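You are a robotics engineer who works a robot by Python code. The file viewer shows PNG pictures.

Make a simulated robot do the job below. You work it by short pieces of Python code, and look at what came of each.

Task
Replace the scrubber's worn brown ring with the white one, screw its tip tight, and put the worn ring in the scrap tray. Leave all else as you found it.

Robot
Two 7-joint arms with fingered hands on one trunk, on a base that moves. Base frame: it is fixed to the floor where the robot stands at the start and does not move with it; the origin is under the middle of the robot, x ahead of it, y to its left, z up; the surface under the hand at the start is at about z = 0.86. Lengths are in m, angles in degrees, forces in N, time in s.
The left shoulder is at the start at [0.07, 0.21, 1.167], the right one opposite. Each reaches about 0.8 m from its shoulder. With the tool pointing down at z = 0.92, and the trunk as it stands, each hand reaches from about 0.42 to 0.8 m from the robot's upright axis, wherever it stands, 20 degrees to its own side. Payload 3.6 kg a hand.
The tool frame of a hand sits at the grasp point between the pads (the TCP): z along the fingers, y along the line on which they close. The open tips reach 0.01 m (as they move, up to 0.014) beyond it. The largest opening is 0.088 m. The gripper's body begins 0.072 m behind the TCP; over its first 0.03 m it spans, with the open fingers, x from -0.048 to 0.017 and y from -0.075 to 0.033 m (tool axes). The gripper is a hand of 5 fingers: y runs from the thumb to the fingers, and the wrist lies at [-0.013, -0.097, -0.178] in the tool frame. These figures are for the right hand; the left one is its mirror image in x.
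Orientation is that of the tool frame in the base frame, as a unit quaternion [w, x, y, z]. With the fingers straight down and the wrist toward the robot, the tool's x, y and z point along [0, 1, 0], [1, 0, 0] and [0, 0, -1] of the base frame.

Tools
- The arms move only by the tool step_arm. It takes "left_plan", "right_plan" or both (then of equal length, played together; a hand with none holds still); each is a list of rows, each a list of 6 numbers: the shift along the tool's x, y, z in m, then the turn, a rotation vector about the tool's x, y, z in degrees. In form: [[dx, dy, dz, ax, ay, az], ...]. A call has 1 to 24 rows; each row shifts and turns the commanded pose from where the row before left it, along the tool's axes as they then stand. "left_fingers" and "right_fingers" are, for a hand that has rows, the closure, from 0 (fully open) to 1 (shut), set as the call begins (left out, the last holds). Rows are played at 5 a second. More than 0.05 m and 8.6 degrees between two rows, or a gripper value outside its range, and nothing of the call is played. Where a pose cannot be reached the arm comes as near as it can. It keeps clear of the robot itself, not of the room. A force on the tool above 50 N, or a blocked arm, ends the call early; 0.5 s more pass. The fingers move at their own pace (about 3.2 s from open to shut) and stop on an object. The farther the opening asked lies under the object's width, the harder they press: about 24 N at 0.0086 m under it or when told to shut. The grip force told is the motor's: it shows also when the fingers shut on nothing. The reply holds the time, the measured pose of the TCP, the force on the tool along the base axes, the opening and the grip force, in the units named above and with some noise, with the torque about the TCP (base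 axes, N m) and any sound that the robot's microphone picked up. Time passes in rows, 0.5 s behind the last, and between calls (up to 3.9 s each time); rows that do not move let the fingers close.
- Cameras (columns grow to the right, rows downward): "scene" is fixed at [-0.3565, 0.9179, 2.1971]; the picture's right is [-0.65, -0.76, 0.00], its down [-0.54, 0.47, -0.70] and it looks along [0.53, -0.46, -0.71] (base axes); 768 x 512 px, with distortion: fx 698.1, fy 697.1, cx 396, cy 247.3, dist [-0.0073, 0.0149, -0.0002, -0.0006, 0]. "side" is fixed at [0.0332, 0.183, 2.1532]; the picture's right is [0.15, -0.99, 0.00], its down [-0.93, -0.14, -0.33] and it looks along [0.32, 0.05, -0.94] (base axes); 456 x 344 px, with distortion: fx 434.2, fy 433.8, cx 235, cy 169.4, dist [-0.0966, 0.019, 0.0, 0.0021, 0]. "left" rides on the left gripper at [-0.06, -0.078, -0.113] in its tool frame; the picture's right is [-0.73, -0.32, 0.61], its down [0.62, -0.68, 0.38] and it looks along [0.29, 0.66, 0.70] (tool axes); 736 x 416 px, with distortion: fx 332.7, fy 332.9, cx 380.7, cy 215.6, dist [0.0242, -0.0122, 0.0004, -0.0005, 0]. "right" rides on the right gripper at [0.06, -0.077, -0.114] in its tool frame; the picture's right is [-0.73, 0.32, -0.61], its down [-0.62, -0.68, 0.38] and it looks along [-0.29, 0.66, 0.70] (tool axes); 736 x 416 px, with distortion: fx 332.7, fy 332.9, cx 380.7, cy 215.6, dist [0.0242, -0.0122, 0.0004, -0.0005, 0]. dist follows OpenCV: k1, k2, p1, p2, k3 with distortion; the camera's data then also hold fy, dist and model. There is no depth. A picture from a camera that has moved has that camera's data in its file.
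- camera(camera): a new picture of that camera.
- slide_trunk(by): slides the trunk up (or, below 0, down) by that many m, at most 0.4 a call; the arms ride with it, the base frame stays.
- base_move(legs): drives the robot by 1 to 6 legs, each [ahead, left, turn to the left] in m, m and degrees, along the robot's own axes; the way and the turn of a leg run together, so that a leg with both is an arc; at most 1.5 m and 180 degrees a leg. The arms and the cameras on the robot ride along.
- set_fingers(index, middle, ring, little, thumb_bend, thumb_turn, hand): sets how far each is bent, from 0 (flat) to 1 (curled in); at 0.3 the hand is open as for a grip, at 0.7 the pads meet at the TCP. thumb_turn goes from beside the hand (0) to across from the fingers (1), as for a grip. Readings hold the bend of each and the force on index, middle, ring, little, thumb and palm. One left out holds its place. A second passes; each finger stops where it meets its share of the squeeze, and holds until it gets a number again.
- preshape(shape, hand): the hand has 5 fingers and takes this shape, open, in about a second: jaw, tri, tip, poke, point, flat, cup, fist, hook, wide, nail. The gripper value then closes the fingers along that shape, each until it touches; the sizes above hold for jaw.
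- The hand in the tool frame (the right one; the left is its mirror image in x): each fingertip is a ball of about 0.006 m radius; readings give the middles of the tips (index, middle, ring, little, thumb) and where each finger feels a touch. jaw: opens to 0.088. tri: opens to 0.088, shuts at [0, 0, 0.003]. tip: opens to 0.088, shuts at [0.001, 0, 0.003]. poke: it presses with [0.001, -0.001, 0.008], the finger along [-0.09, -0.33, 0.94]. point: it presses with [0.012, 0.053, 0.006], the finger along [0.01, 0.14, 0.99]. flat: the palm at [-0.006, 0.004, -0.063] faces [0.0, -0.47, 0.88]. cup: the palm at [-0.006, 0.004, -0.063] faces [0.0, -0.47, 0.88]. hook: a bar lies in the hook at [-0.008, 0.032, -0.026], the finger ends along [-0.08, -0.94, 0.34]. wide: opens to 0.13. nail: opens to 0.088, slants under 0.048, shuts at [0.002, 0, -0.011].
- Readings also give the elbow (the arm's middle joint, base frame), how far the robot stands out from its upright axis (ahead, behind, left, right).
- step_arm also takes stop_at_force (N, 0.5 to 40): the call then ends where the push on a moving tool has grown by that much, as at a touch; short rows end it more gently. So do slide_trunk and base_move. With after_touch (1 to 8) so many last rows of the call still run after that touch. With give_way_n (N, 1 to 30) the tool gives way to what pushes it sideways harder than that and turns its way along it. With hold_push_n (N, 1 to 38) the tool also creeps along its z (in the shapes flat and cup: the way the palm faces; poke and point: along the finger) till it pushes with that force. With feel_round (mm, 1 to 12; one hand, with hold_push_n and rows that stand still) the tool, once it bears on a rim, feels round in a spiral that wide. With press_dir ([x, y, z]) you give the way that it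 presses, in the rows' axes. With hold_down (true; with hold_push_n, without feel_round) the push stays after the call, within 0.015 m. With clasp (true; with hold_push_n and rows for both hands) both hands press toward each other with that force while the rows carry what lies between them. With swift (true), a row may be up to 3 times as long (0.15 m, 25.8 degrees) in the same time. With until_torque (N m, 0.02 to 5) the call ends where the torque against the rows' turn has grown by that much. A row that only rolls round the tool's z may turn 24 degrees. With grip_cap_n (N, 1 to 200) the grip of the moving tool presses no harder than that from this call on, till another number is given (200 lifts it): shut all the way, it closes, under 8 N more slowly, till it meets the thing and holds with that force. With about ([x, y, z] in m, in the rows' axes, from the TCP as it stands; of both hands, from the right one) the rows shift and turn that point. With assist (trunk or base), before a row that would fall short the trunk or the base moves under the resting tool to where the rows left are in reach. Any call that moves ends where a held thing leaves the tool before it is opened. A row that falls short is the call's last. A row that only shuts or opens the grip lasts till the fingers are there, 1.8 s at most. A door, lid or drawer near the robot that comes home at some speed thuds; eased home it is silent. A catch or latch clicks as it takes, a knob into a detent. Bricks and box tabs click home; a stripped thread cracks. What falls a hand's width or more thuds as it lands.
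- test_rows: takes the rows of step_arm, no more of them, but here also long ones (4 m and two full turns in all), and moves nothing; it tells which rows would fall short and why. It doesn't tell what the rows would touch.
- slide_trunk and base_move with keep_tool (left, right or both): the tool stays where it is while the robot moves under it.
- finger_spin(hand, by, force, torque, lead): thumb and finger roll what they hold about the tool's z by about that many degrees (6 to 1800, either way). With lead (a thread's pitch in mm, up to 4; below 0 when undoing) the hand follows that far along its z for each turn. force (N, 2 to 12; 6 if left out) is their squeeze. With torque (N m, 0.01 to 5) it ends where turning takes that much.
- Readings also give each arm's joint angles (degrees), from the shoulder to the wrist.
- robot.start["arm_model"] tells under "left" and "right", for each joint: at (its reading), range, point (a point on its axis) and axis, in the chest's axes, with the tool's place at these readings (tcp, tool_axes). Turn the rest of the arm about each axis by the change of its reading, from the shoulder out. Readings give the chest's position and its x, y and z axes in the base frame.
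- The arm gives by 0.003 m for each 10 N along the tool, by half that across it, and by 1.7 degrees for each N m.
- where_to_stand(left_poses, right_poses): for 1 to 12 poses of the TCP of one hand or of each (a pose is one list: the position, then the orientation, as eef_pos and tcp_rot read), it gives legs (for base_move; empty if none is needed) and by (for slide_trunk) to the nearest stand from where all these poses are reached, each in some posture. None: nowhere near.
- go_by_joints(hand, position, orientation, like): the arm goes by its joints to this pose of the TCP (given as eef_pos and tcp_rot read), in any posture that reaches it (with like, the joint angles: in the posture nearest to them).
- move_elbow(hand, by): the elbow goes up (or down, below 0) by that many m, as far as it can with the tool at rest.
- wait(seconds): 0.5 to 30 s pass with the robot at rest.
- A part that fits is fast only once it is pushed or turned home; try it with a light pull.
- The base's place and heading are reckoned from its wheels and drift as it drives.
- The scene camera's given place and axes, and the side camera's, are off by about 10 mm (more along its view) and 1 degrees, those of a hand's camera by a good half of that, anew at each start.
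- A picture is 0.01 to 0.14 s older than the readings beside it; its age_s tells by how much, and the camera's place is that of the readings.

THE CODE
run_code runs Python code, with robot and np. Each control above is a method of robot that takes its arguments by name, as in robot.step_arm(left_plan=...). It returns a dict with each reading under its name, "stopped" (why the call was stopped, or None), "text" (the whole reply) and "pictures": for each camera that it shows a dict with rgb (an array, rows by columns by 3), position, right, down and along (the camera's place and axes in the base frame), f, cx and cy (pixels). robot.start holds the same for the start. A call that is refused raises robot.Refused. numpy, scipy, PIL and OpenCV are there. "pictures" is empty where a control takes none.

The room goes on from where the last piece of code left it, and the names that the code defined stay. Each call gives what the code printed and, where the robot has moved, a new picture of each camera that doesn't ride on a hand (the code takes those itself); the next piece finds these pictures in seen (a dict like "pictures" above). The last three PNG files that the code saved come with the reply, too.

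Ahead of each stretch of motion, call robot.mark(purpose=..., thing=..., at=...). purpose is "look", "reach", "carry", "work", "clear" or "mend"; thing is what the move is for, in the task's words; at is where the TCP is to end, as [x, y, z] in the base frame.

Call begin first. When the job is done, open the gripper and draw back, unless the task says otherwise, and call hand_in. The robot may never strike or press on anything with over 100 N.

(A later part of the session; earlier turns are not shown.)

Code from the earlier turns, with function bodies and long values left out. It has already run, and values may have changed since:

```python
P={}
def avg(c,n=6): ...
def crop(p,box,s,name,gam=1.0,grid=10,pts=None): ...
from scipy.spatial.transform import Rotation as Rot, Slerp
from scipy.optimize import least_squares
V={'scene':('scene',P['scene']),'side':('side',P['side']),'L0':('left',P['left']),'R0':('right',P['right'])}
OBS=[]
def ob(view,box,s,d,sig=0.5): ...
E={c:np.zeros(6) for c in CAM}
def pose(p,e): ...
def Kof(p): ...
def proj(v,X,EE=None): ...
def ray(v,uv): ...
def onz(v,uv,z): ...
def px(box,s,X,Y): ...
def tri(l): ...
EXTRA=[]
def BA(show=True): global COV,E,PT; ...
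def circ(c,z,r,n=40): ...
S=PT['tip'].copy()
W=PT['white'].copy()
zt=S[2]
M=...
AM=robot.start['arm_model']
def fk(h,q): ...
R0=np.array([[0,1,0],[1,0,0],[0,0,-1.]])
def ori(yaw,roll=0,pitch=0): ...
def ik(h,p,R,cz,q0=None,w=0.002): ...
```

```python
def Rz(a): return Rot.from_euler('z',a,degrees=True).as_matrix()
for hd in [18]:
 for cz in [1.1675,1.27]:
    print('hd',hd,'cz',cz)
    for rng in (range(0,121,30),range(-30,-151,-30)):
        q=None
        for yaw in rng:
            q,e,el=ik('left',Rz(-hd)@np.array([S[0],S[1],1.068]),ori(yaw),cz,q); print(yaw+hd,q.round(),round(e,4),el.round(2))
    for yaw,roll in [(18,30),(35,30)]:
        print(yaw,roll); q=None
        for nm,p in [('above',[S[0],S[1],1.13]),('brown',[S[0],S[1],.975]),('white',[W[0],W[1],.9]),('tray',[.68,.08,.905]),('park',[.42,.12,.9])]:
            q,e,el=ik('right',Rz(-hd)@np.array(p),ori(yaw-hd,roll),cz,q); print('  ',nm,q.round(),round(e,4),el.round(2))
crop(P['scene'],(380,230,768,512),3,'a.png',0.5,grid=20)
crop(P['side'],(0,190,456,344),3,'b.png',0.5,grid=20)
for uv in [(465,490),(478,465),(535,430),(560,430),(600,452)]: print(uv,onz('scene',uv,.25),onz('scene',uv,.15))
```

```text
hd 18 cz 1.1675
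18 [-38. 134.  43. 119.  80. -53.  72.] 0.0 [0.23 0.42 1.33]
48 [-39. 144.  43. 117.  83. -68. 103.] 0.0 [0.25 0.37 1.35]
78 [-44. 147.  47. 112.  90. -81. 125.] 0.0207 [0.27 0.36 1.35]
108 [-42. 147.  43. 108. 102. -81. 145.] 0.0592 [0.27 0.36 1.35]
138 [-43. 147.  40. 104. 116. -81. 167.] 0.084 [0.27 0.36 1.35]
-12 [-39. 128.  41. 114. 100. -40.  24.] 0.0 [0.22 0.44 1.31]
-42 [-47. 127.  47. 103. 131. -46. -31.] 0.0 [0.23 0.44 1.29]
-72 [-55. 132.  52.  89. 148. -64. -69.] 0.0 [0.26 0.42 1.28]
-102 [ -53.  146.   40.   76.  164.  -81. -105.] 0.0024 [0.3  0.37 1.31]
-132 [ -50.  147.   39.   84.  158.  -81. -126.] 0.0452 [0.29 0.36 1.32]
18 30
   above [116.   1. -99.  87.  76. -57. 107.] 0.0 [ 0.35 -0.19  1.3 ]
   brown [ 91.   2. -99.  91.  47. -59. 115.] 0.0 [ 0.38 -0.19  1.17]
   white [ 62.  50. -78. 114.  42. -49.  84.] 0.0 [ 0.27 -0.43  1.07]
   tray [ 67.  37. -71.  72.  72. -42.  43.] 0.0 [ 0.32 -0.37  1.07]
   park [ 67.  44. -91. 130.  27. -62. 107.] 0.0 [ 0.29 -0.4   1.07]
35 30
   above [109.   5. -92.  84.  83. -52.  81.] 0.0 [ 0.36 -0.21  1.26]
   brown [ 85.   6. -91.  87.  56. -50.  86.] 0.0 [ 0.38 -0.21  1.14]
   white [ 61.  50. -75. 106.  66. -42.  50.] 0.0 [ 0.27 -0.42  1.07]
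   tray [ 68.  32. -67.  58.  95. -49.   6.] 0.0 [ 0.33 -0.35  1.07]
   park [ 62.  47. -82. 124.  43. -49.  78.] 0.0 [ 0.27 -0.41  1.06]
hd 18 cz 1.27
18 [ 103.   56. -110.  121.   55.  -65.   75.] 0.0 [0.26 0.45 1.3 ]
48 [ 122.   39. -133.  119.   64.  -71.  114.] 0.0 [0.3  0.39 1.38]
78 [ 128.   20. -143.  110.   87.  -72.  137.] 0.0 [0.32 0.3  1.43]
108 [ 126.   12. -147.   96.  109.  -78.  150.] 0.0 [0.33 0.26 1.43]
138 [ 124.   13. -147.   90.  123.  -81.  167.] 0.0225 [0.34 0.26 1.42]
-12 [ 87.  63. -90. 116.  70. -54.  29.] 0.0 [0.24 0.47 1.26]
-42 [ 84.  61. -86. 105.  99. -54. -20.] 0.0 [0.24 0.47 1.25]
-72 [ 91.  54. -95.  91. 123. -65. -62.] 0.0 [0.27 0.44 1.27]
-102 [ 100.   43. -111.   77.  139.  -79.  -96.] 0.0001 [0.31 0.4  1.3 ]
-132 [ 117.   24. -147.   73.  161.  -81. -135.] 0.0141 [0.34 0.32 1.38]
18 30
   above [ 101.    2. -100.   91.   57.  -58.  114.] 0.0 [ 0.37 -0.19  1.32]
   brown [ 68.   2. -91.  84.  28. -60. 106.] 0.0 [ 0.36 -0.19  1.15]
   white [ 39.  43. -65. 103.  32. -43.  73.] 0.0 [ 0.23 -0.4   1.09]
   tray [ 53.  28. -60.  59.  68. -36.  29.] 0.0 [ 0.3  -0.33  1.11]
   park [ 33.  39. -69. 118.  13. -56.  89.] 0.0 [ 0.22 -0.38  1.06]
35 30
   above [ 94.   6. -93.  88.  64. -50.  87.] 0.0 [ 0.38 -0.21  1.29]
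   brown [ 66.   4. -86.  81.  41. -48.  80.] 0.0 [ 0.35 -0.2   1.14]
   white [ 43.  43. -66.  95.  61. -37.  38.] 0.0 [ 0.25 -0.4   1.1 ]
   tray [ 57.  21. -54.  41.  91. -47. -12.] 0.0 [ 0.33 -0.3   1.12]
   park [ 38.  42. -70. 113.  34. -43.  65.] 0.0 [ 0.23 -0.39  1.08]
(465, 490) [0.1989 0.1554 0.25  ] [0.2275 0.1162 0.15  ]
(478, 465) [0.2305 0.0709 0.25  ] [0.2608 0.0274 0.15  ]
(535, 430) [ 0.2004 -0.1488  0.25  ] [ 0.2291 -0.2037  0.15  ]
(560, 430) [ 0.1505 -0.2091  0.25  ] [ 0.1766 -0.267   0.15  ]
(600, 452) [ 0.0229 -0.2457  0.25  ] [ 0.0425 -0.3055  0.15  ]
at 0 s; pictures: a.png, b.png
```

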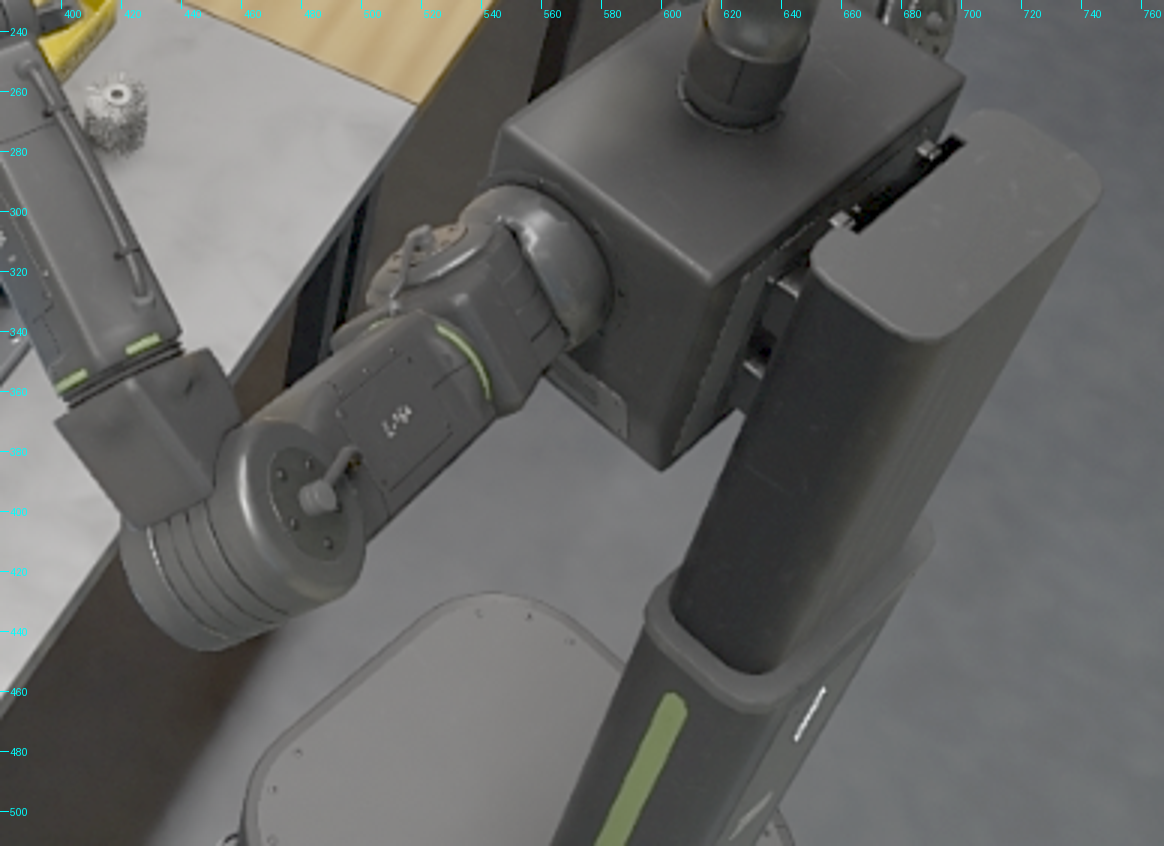

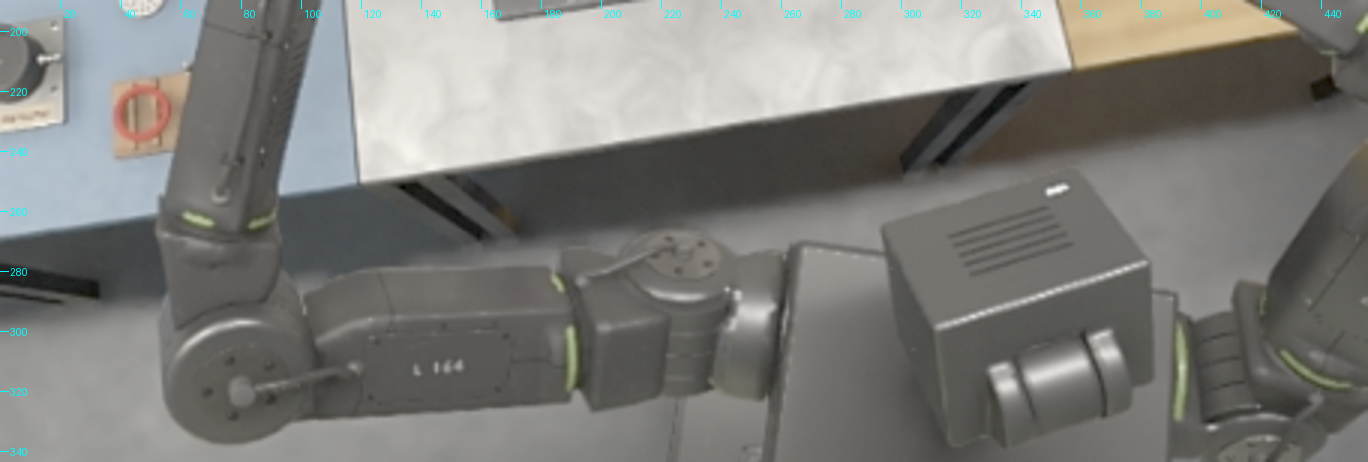

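```python
def rd(n=1):
    rs=[robot.camera(camera='side') for _ in range(n)]; o=dict(rs[-1])
    for k in o:
        if any(s in k for s in('eef_pos','wrist_force','ft_torque','gripper_width','fingertips','finger forces')): o[k]=np.mean([r[k] for r in rs],0)
        if 'tcp_rot' in k:
            q=np.array([r[k] for r in rs]); q*=np.sign(q@q[0])[:,None]; o[k]=q.mean(0)
    return o
def Rq(q): return Rot.from_quat([q[1],q[2],q[3],q[0]]).as_matrix()
def cur(h,r=None):
    r=r or rd(6); return np.array(r[h+'_eef_pos']),Rq(r[h+'_tcp_rot'])
robot.mark(purpose='reach',thing="scrubber's tip",at=[0.219,0.525,1.262])
r=robot.base_move(legs=[[0,0,15]]); print(r['text'])
V['L1']=('left',avg('left')); V['R1']=('right',avg('right'))
crop(V['L1'][1],(0,0,736,416),2,'a.png',0.7,grid=50)
crop(V['R1'][1],(0,0,736,416),2,'b.png',0.7,grid=50)
print(robot.camera(camera='side')['text'])
```

```text
clock: 1.4
left_eef_pos: [0.2185, 0.523, 1.2628]
left_tcp_rot: [0.0, 0.608, 0.794, -0.002]
left_wrist_force: [-0.6, 0.1, -1.0]
left_ft_torque: [0.0, 0.0, -0.02]
left_gripper_width: 0.0875
left_grasp_force: 0.0
left_shape: jaw
left_bend: [0.3, 0.3, 0.3, 0.3, 0.3, 0.97]
left_finger forces: [0.1, 0.1, 0.0, 0.0, 0.0, 0.0]
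left_fingertips: [[-0.0039, 0.0491, 0.0018], [0.0094, 0.05, 0.0026], [0.0227, 0.0497, 0.0002], [0.036, 0.0483, -0.0161], [-0.0005, -0.0495, 0.0001]]
left_joint angles: [41.1, 118.5, -7.4, 104.4, 117.2, -80.8, 9.3]
left_elbow: [-0.128, 0.4646, 1.2946]
right_eef_pos: [0.413, 0.1545, 1.2972]
right_tcp_rot: [0.0, 0.609, 0.793, -0.002]
right_wrist_force: [0.1, -0.5, -0.1]
right_ft_torque: [-0.02, 0.01, 0.0]
right_gripper_width: 0.0876
right_grasp_force: 0.2
right_shape: jaw
right_bend: [0.3, 0.3, 0.3, 0.3, 0.3, 0.97]
right_finger forces: [0.0, 0.0, 0.0, 0.0, 0.0, 0.0]
right_fingertips: [[0.0053, 0.049, 0.0026], [-0.0099, 0.05, 0.0031], [-0.0236, 0.0499, -0.0001], [-0.0361, 0.0484, -0.0161], [0.0003, -0.0501, 0.0005]]
right_joint angles: [151.4, 10.1, -106.2, 86.6, 115.1, -80.9, 71.0]
right_elbow: [0.2781, -0.1695, 1.4314]
trunk travel left (down, up): [-0.703, 0.237]
robot x, y, heading: [0.0033, 0.0029, 15.0]
stands out: [0.503, 0.267, 0.552, 0.301]
chest position: [0.0017, 0.0016, 1.1675]
chest axes: [[0.9657, 0.2597, -0.0018], [-0.2597, 0.9657, -0.0012], [0.0014, 0.0017, 1.0]]
taken
at 1 s; pictures: scene, side, a.png, b.png
```

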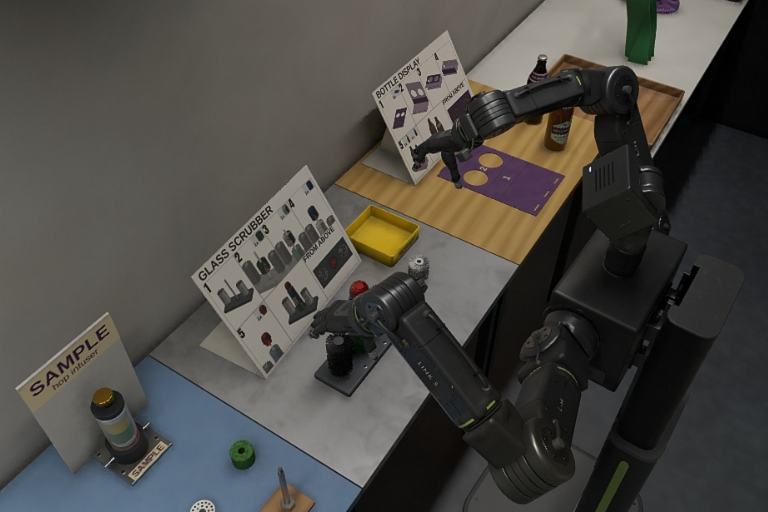

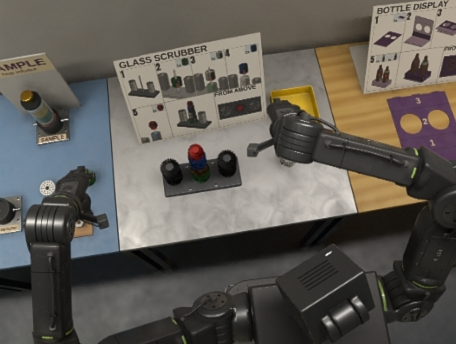

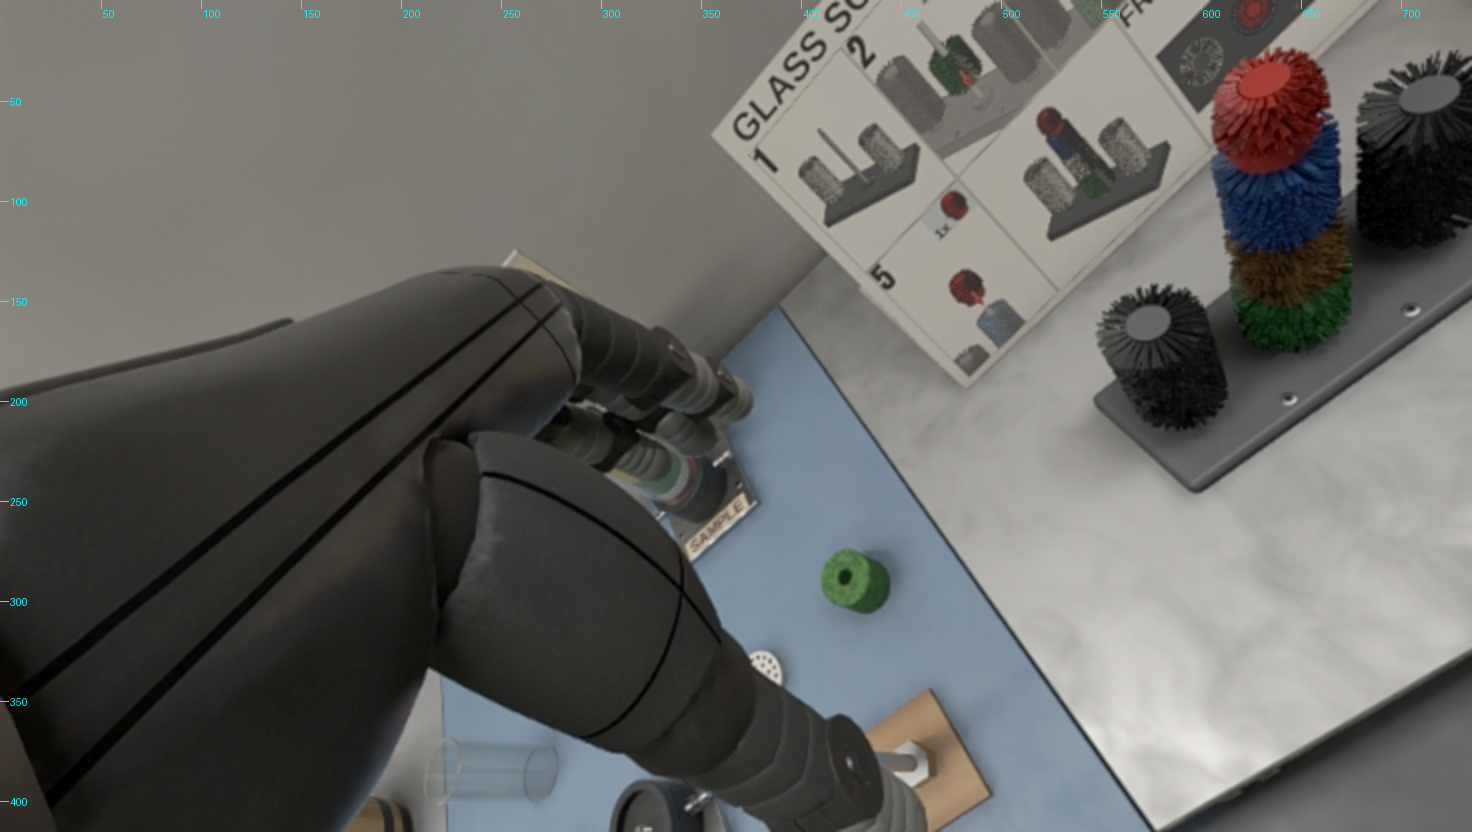

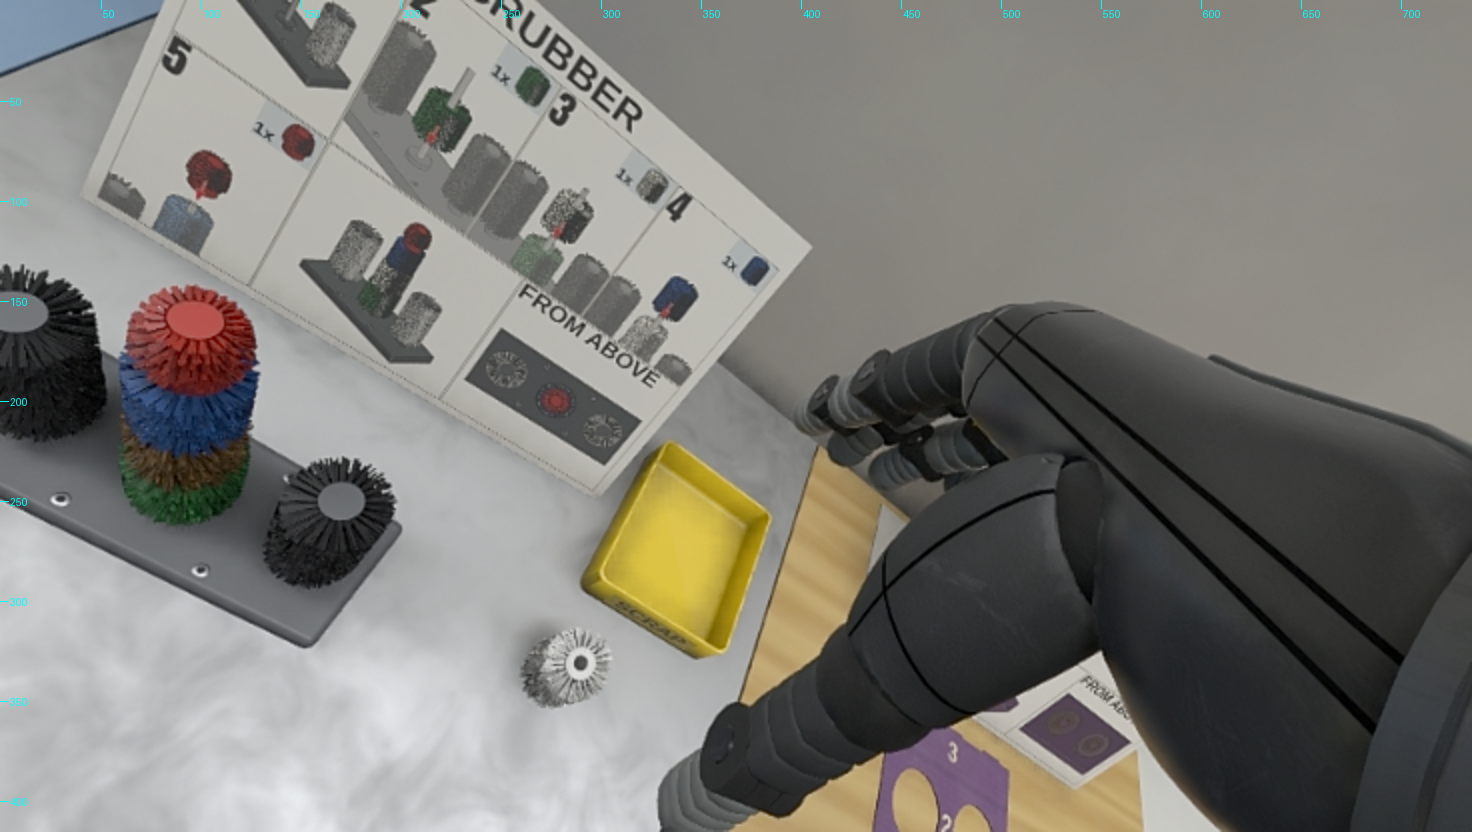

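```python
LAST=r
from scipy.ndimage import map_coordinates, gaussian_filter
def disc(v,X,rad,search=0.004,ch=None,sign=-1,arc=None):
    # fit a level circle of about radius rad at height X[2]; edge: bright inside (sign -1)
    img=V[v][1]['rgb'].astype(float); g=img.mean(2) if ch is None else img@np.array(ch,float)
    a=np.linspace(0,2*np.pi,72,endpoint=False) if arc is None else np.radians(np.linspace(*arc,48))
    def samp(c,r_):
        uv=proj(v,np.c_[c[0]+r_*np.cos(a),c[1]+r_*np.sin(a),np.full(len(a),X[2])]); return map_coordinates(g,[uv[:,1],uv[:,0]],order=1,mode='nearest')
    t,_=pose(V[v][1],E[V[v][0]]); d=np.linalg.norm(t-X)/V[v][1]['f']*0.9
    def sc(z):
        df=sign*(samp(z,z[2]+d)-samp(z,z[2]-d)); return -np.mean(np.sign(df)*np.sqrt(abs(df)))
    best=min(([X[0]+i,X[1]+j,rad] for i in np.linspace(-search,search,17) for j in np.linspace(-search,search,17)),key=sc)
    from scipy.optimize import minimize
    s=minimize(sc,best,method='Nelder-Mead',options=dict(initial_simplex=np.array(best)+np.vstack([np.zeros(3),np.eye(3)*.0004]),xatol=1e-5,fatol=1e-3))
    c=np.array([s.x[0],s.x[1],X[2]]); return proj(v,c)[0],c,s.x[2],-s.fun
RAD=dict(tip=.009,Lp=.012,Rp=.012,white=.0055)
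def adddisc(v,names,search=.004):
    global OBS
    pts=[]
    for k in names:
        uv,c,r_,q=disc(v,PT[k],RAD[k],search,ch=[1,0,0] if k=='tip' else None,sign=1 if k=='white' else -1)
        print(v,k,uv,c-PT[k],round(r_,4),round(q,1)); OBS[:]=[o for o in OBS if not(o[0]==v and o[1]==k)]+[(v,k,uv,.35)]
        pts.append(proj(v,circ(c,c[2],r_,16)))
    return np.vstack(pts)
adddisc('L0',['tip','Lp','Rp'])
p1=adddisc('L1',['tip','Lp','Rp'],.008); p2=adddisc('R1',['tip','Rp','white'],.008)
allp=np.array(list(PT.values()))
crop(V['L1'][1],(345,0,736,250),4,'a.png',0.7,pts=np.vstack([p1,proj('L1',allp)]))
crop(V['R1'][1],(0,20,420,360),4,'b.png',0.7,pts=np.vstack([p2,proj('R1',allp)]))
```

```text
L0 tip [567.5397 184.1909] [-0.0001  0.0002  0.    ] 0.0089 6.9
L0 Lp [538.4295 287.7726] [-0.0001  0.0003  0.    ] 0.0112 7.1
L0 Rp [641.4744 160.6568] [0.0001 0.     0.    ] 0.0112 7.0
L1 tip [632.1231  39.4005] [ 0.0006 -0.0009  0.    ] 0.0089 6.2
L1 Lp [573.3682 160.8244] [-0.0001 -0.0006  0.    ] 0.0112 6.6
L1 Rp [713.6826  46.6349] [ 0.0011 -0.0007  0.    ] 0.0113 6.2
R1 tip [ 97.7903 159.4364] [0.0002 0.     0.    ] 0.0089 8.0
R1 Rp [170.6057 250.0733] [-0.0001 -0.0002  0.    ] 0.0112 7.7
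R1 white [289.8854 331.1316] [-0.0001  0.0003  0.    ] 0.0055 12.1
at 1 s; pictures: a.png, b.png
```

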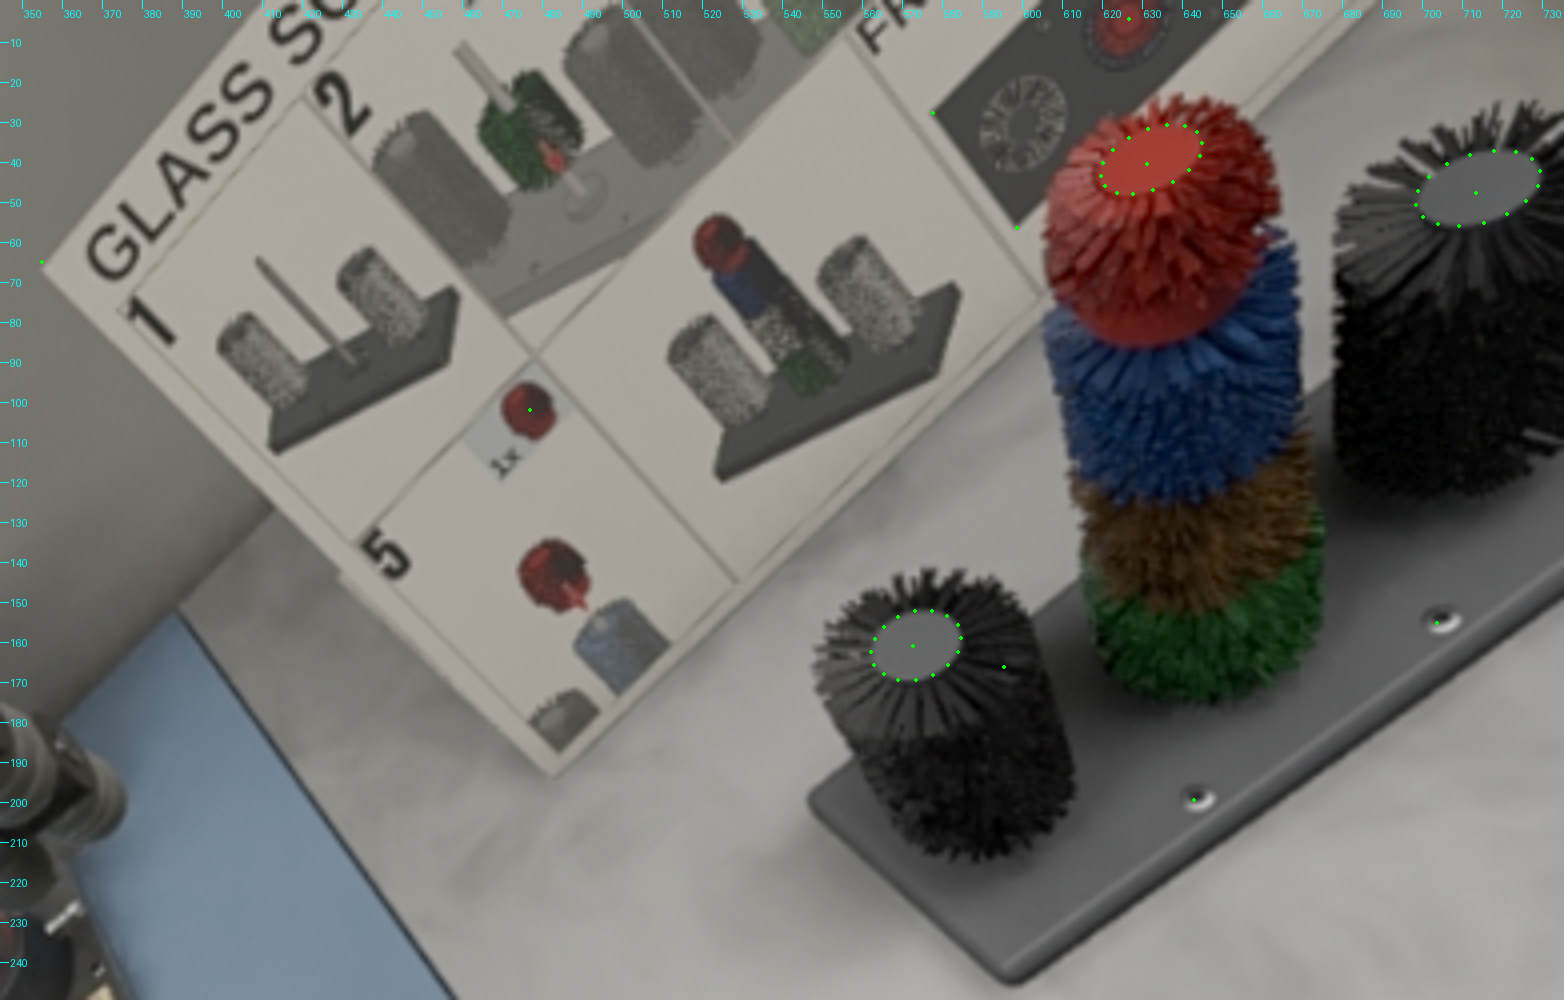

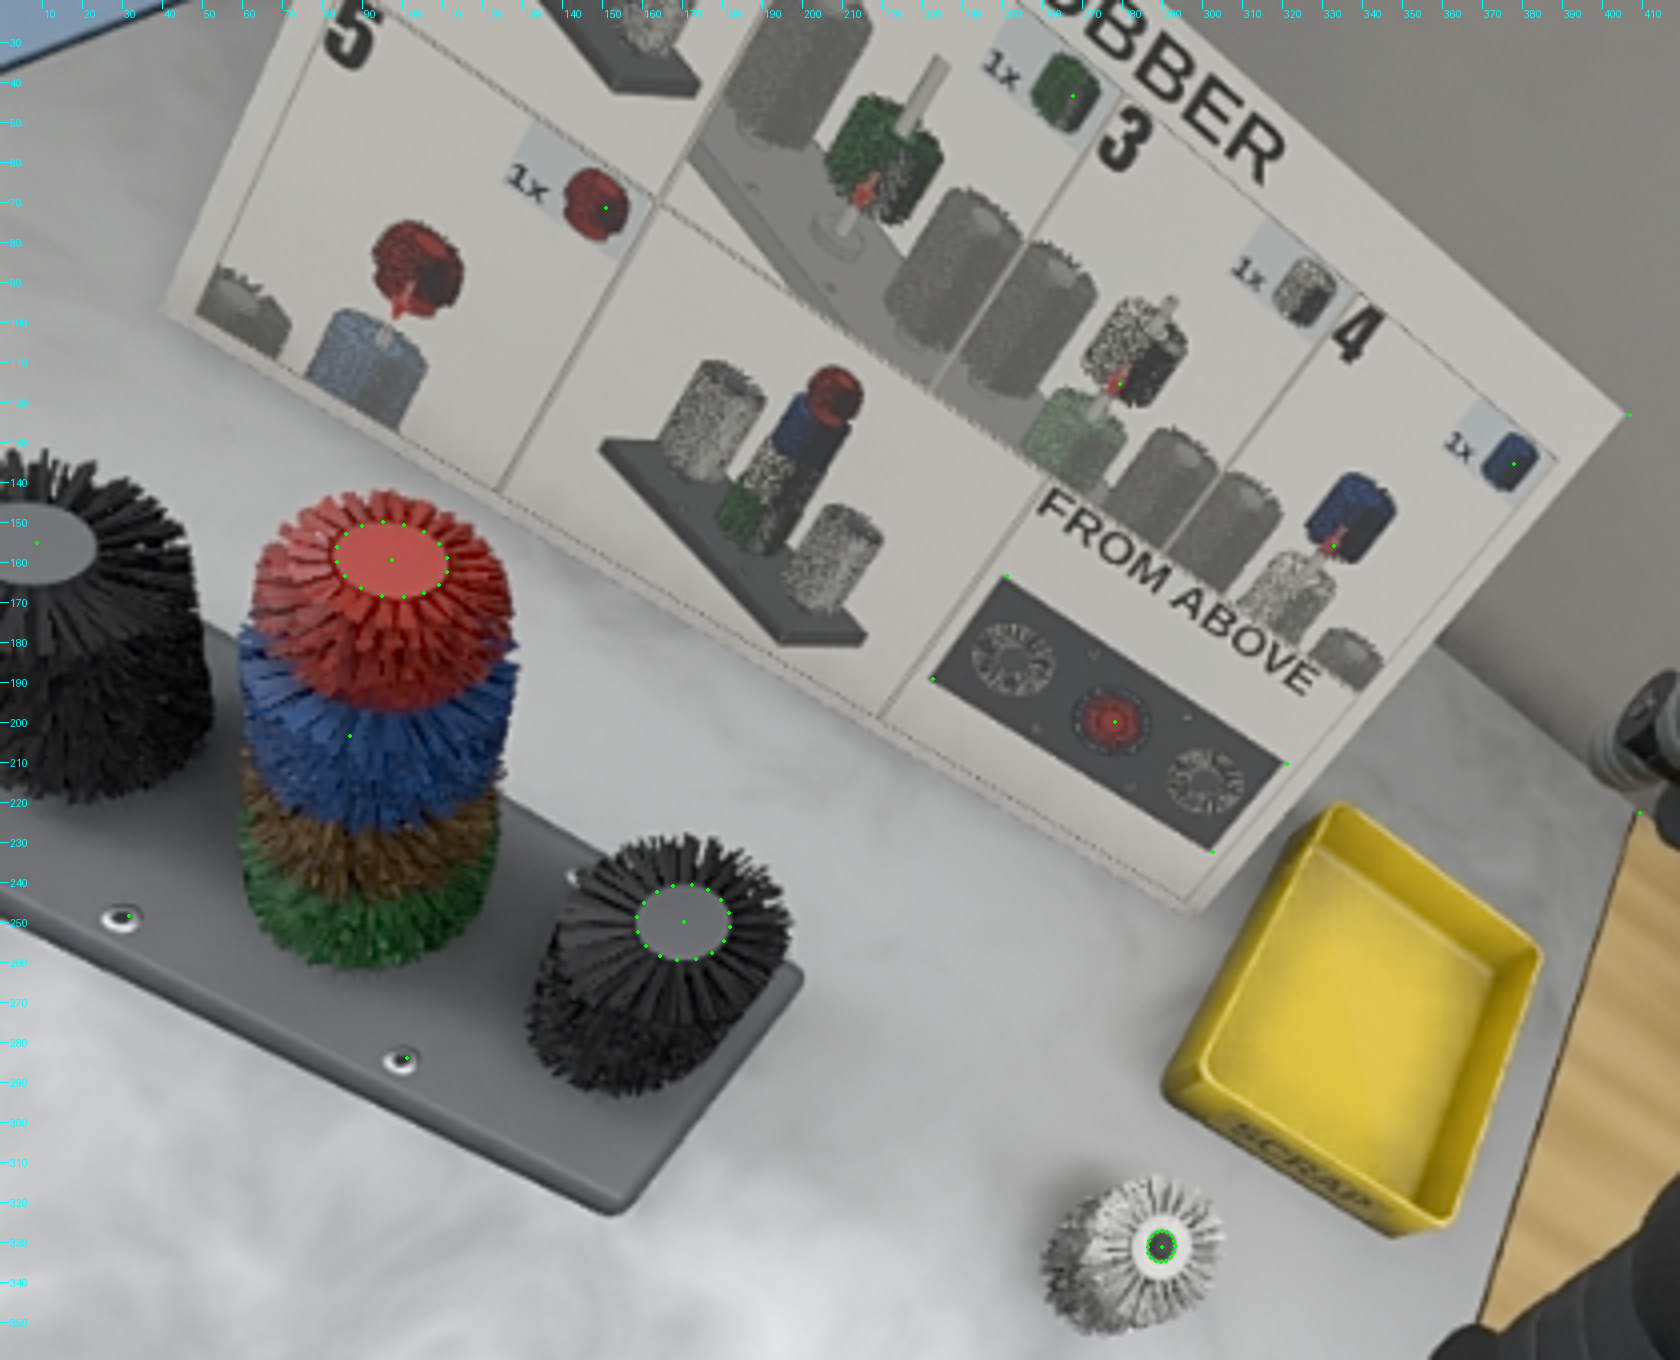

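```python
ob('L1',(345,0),4,dict(sFL=(1197,797),sFR=(1441,620),sTL=(41,270),aTL=(933,113),aBL=(1017,228),ri=(529,410)))
ob('R1',(0,20),4,dict(sFL=(122,918),sFR=(401,1060),aTL=(1003,575),aBL=(929,680),aTR=(1284,763),aBR=(1210,852),dot=(1111,721),sTR=(1626,414),ri=(596,204),gi=(1066,92),bi=(1510,461),ar3=(1115,383),ar4=(1332,545)))
BA(False); print({k:PT[k] for k in ['tip','Lp','Rp','white']},E)
def rows_from(p0,Ra,poses):
    rows=[]
    for p,R in poses:
        rows.append(np.r_[Ra.T@(p-p0),np.degrees(Rot.from_matrix(Ra.T@R).as_rotvec())].tolist()); p0,Ra=p,R
    return rows
def path(p0,Ra,wps,v=.035,w=8.,blend=.0,n=None):
    # waypoints (p,R) -> evenly timed poses with rounded corners and soft ends
    ps=[np.array(p0)]+[np.array(p,float) for p,_ in wps]; Rs=[Ra]+[R for _,R in wps]
    d=[max(np.linalg.norm(ps[i+1]-ps[i])/v,np.degrees(Rot.from_matrix(Rs[i].T@Rs[i+1]).magnitude())/w,1e-3) for i in range(len(wps))]
    T=np.r_[0,np.cumsum(d)]; sl=Slerp(T,Rot.from_matrix(Rs)); ps=np.array(ps)
    N=n or int(np.ceil(T[-1]+1.0)); wt=np.ones(N)
    if N>2: wt[0]=.6; wt[-1]=.4
    ts=np.minimum(np.cumsum(wt)/wt.sum()*T[-1],T[-1]); out=[]
    for t in ts:
        b=min(blend,t,T[-1]-t); tt=np.linspace(t-b,t+b,9)
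        out.append((np.array([np.interp(tt,T,ps[:,i]).mean() for i in range(3)]),sl(t).as_matrix()))
    return out
CMD={h:cur(h,LAST) for h in('left','right')}
def show(r,h):
    p,R=cur(h,r); e=np.degrees(Rot.from_matrix(R@CMD[h][1].T).as_rotvec())
    print(h,'t',r['clock'],'stop',r['stopped'],'p',p,'yaw %.1f'%np.degrees(np.arctan2(R[1,1],R[0,1])),'dp',(1000*(p-CMD[h][0])).round(1),'dR',e.round(1),'F',r[h+'_wrist_force'],'T',r[h+'_ft_torque'],'w',r[h+'_gripper_width'],'g',r[h+'_grasp_force'],'ff',r[h+'_finger forces'])
    known=('clock','left_','right_','trunk tr','robot x','stands','chest')
    for l in r['text'].split('\n'):
        if not l.startswith(known) or ('mean' in l and l.startswith(h)): print('   |',l)
def play(pl,fing={},quiet=False,**kw):
    global LAST
    a={}
    for h,poses in pl.items():
        a[h+'_plan']=rows_from(*CMD[h],poses)
        if h in fing: a[h+'_fingers']=fing[h]
    r=robot.step_arm(**a,**kw); LAST=r
    for h,poses in pl.items():
        CMD[h]=poses[-1]
        if not quiet or r['stopped']: show(r,h)
        if r['stopped'] or any(k in kw for k in('hold_push_n','give_way_n')): CMD[h]=cur(h,r)
    return r
def go(h,wps,f=None,v=.035,w=8.,blend=1.,n=None,still=0,**kw):
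    ps=path(*CMD[h],wps,v,w,blend,n); return play({h:ps+[ps[-1]]*still},{} if f is None else {h:f},**kw)
def test(h,poses): print(robot.test_rows(**{h+'_plan':rows_from(*CMD[h],poses)})['text'])
S=PT['tip'].copy()
def sp(z): return np.array([S[0],S[1],z])
test('left',[(sp(1.13),ori(-75)),(sp(1.07),ori(-75))]+[(sp(1.07),ori(y)) for y in range(-60,91,15)])
test('left',[(sp(1.13),ori(-60)),(sp(1.07),ori(-90))]+[(sp(1.07),ori(y)) for y in range(-60,61,15)]+[(sp(1.11),ori(60))])
```

```text
{'tip': array([0.4236, 0.3446, 1.0937]), 'Lp': array([0.3985, 0.4228, 0.9955]), 'Rp': array([0.4489, 0.2665, 0.9955]), 'white': array([0.5205, 0.0839, 0.9152])} {'scene': array([ 0.0005,  0.0015, -0.0039,  0.0008, -0.0006, -0.0258]), 'side': array([ 0.0013,  0.0069, -0.005 , -0.0045,  0.0022,  0.0021]), 'left': array([ 0.0011, -0.0026,  0.0043, -0.0136, -0.005 ,  0.0044]), 'right': array([-0.002 , -0.0026, -0.0068, -0.0043,  0.0092,  0.0059])}
left hand would fall short: row 12, 13 (row 12: joint 2, 6 at its end (1 is at the shoulder); short by 0.001 m and 5.0 degrees; another posture of the arm reaches the last pose; with assist the robot looks for a place from which the rows are in reach)
left fingertips at the last pose, as now bent (base frame): [[0.429, 0.394, 1.069], [0.415, 0.395, 1.068], [0.401, 0.395, 1.071], [0.388, 0.393, 1.087], [0.423, 0.295, 1.07]]
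every row is in reach
left fingertips at the last pose, as now bent (base frame): [[0.452, 0.384, 1.109], [0.441, 0.392, 1.108], [0.429, 0.399, 1.111], [0.416, 0.404, 1.127], [0.398, 0.301, 1.11]]
at 1 s; pictures: scene, side
```

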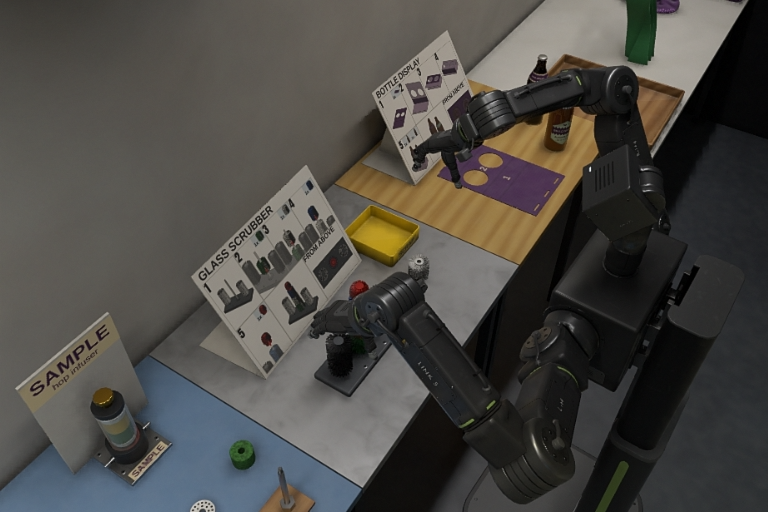

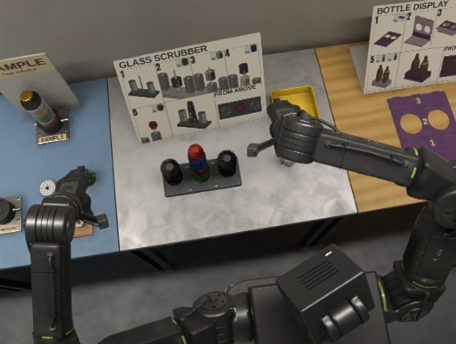

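```python
wps=[(np.array([.35,.41,1.155]),ori(-30)),(sp(1.122),ori(-78))]
t=robot.test_rows(left_plan=rows_from(*CMD['left'],path(*CMD['left'],wps,blend=2)))['text']; print(t)
if 'every row' in t:
    robot.mark(purpose='reach',thing="scrubber's tip",at=sp(1.07).tolist())
    r=robot.preshape(shape='tri',hand='left')
    r=go('left',wps,f=0.25,blend=2); print(r['text'])
    V['L2']=('left',avg('left')); V['R2']=('right',avg('right'))
    allp=np.array(list(PT.values()))
    crop(V['L2'][1],(0,0,736,416),2,'a.png',0.7,grid=50,pts=proj('L2',allp))
    p,R=cur('left',r)
    crop(V['R2'][1],(0,0,300,300),4,'b.png',0.7,grid=50,pts=proj('R2',np.vstack([allp,p+np.array(r['left_fingertips'])@R.T])))
```

```text
every row is in reach
left fingertips at the last pose, as now bent (base frame): [[0.428, 0.296, 1.121], [0.442, 0.297, 1.12], [0.456, 0.3, 1.123], [0.468, 0.305, 1.139], [0.413, 0.393, 1.122]]
left t 6.3 stop None p [0.423  0.3451 1.1223] yaw -78.1 dp [-0.6  0.5  0.3] dR [-0.1 -0.  -0.1] F [0.1, -0.1, 0.5] T [0.01, 0.04, -0.02] w 0.0679 g 0.0 ff [0.0, 0.0, 0.0, 0.0, 0.0, 0.1]
   | left joints allow a turn about the tool's z of: [10.0, -70.0]
clock: 6.3
left_eef_pos: [0.423, 0.3451, 1.1223]
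left_tcp_rot: [0.001, 0.995, 0.104, 0.0]
left_wrist_force: [0.1, -0.1, 0.5]
left_ft_torque: [0.01, 0.04, -0.02]
left_gripper_width: 0.0679
left_grasp_force: 0.0
left_shape: tri
left_bend: [0.4, 0.4, 0.95, 0.96, 0.39, 0.99]
left_finger forces: [0.0, 0.0, 0.0, 0.0, 0.0, 0.1]
left_fingertips: [[-0.0069, 0.0388, 0.004], [0.0061, 0.039, 0.0032], [0.0207, -0.0061, -0.0458], [0.0307, -0.0069, -0.052], [0.0002, -0.0396, 0.0025]]
left_joint angles: [-44.3, 132.3, 45.6, 86.4, 154.9, -72.7, -74.3]
left_elbow: [0.1221, 0.4725, 1.3095]
right_eef_pos: [0.4111, 0.1552, 1.2978]
right_tcp_rot: [0.0, 0.609, 0.793, -0.002]
right_wrist_force: [-0.6, -0.3, -0.4]
right_ft_torque: [0.0, 0.02, 0.02]
right_gripper_width: 0.0876
right_grasp_force: 0.1
right_shape: jaw
right_bend: [0.3, 0.3, 0.3, 0.3, 0.3, 0.97]
right_finger forces: [0.0, 0.1, 0.0, 0.0, 0.1, 0.1]
right_fingertips: [[0.0053, 0.049, 0.0026], [-0.0099, 0.05, 0.0031], [-0.0236, 0.0499, -0.0001], [-0.0361, 0.0484, -0.0161], [0.0003, -0.0501, 0.0005]]
right_joint angles: [151.6, 10.0, -106.1, 86.6, 115.2, -81.0, 71.0]
right_elbow: [0.279, -0.1713, 1.4345]
left joints allow a turn about the tool's z of: [10.0, -70.0]
trunk travel left (down, up): [-0.703, 0.237]
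robot x, y, heading: [0.0033, 0.0029, 14.9]
stands out: [0.563, 0.267, 0.501, 0.301]
chest position: [0.0028, 0.0023, 1.1665]
chest axes: [[0.9658, 0.2592, -0.0025], [-0.2592, 0.9658, -0.0012], [0.0021, 0.0018, 1.0]]
at 6 s; pictures: scene, side, a.png, b.png
```

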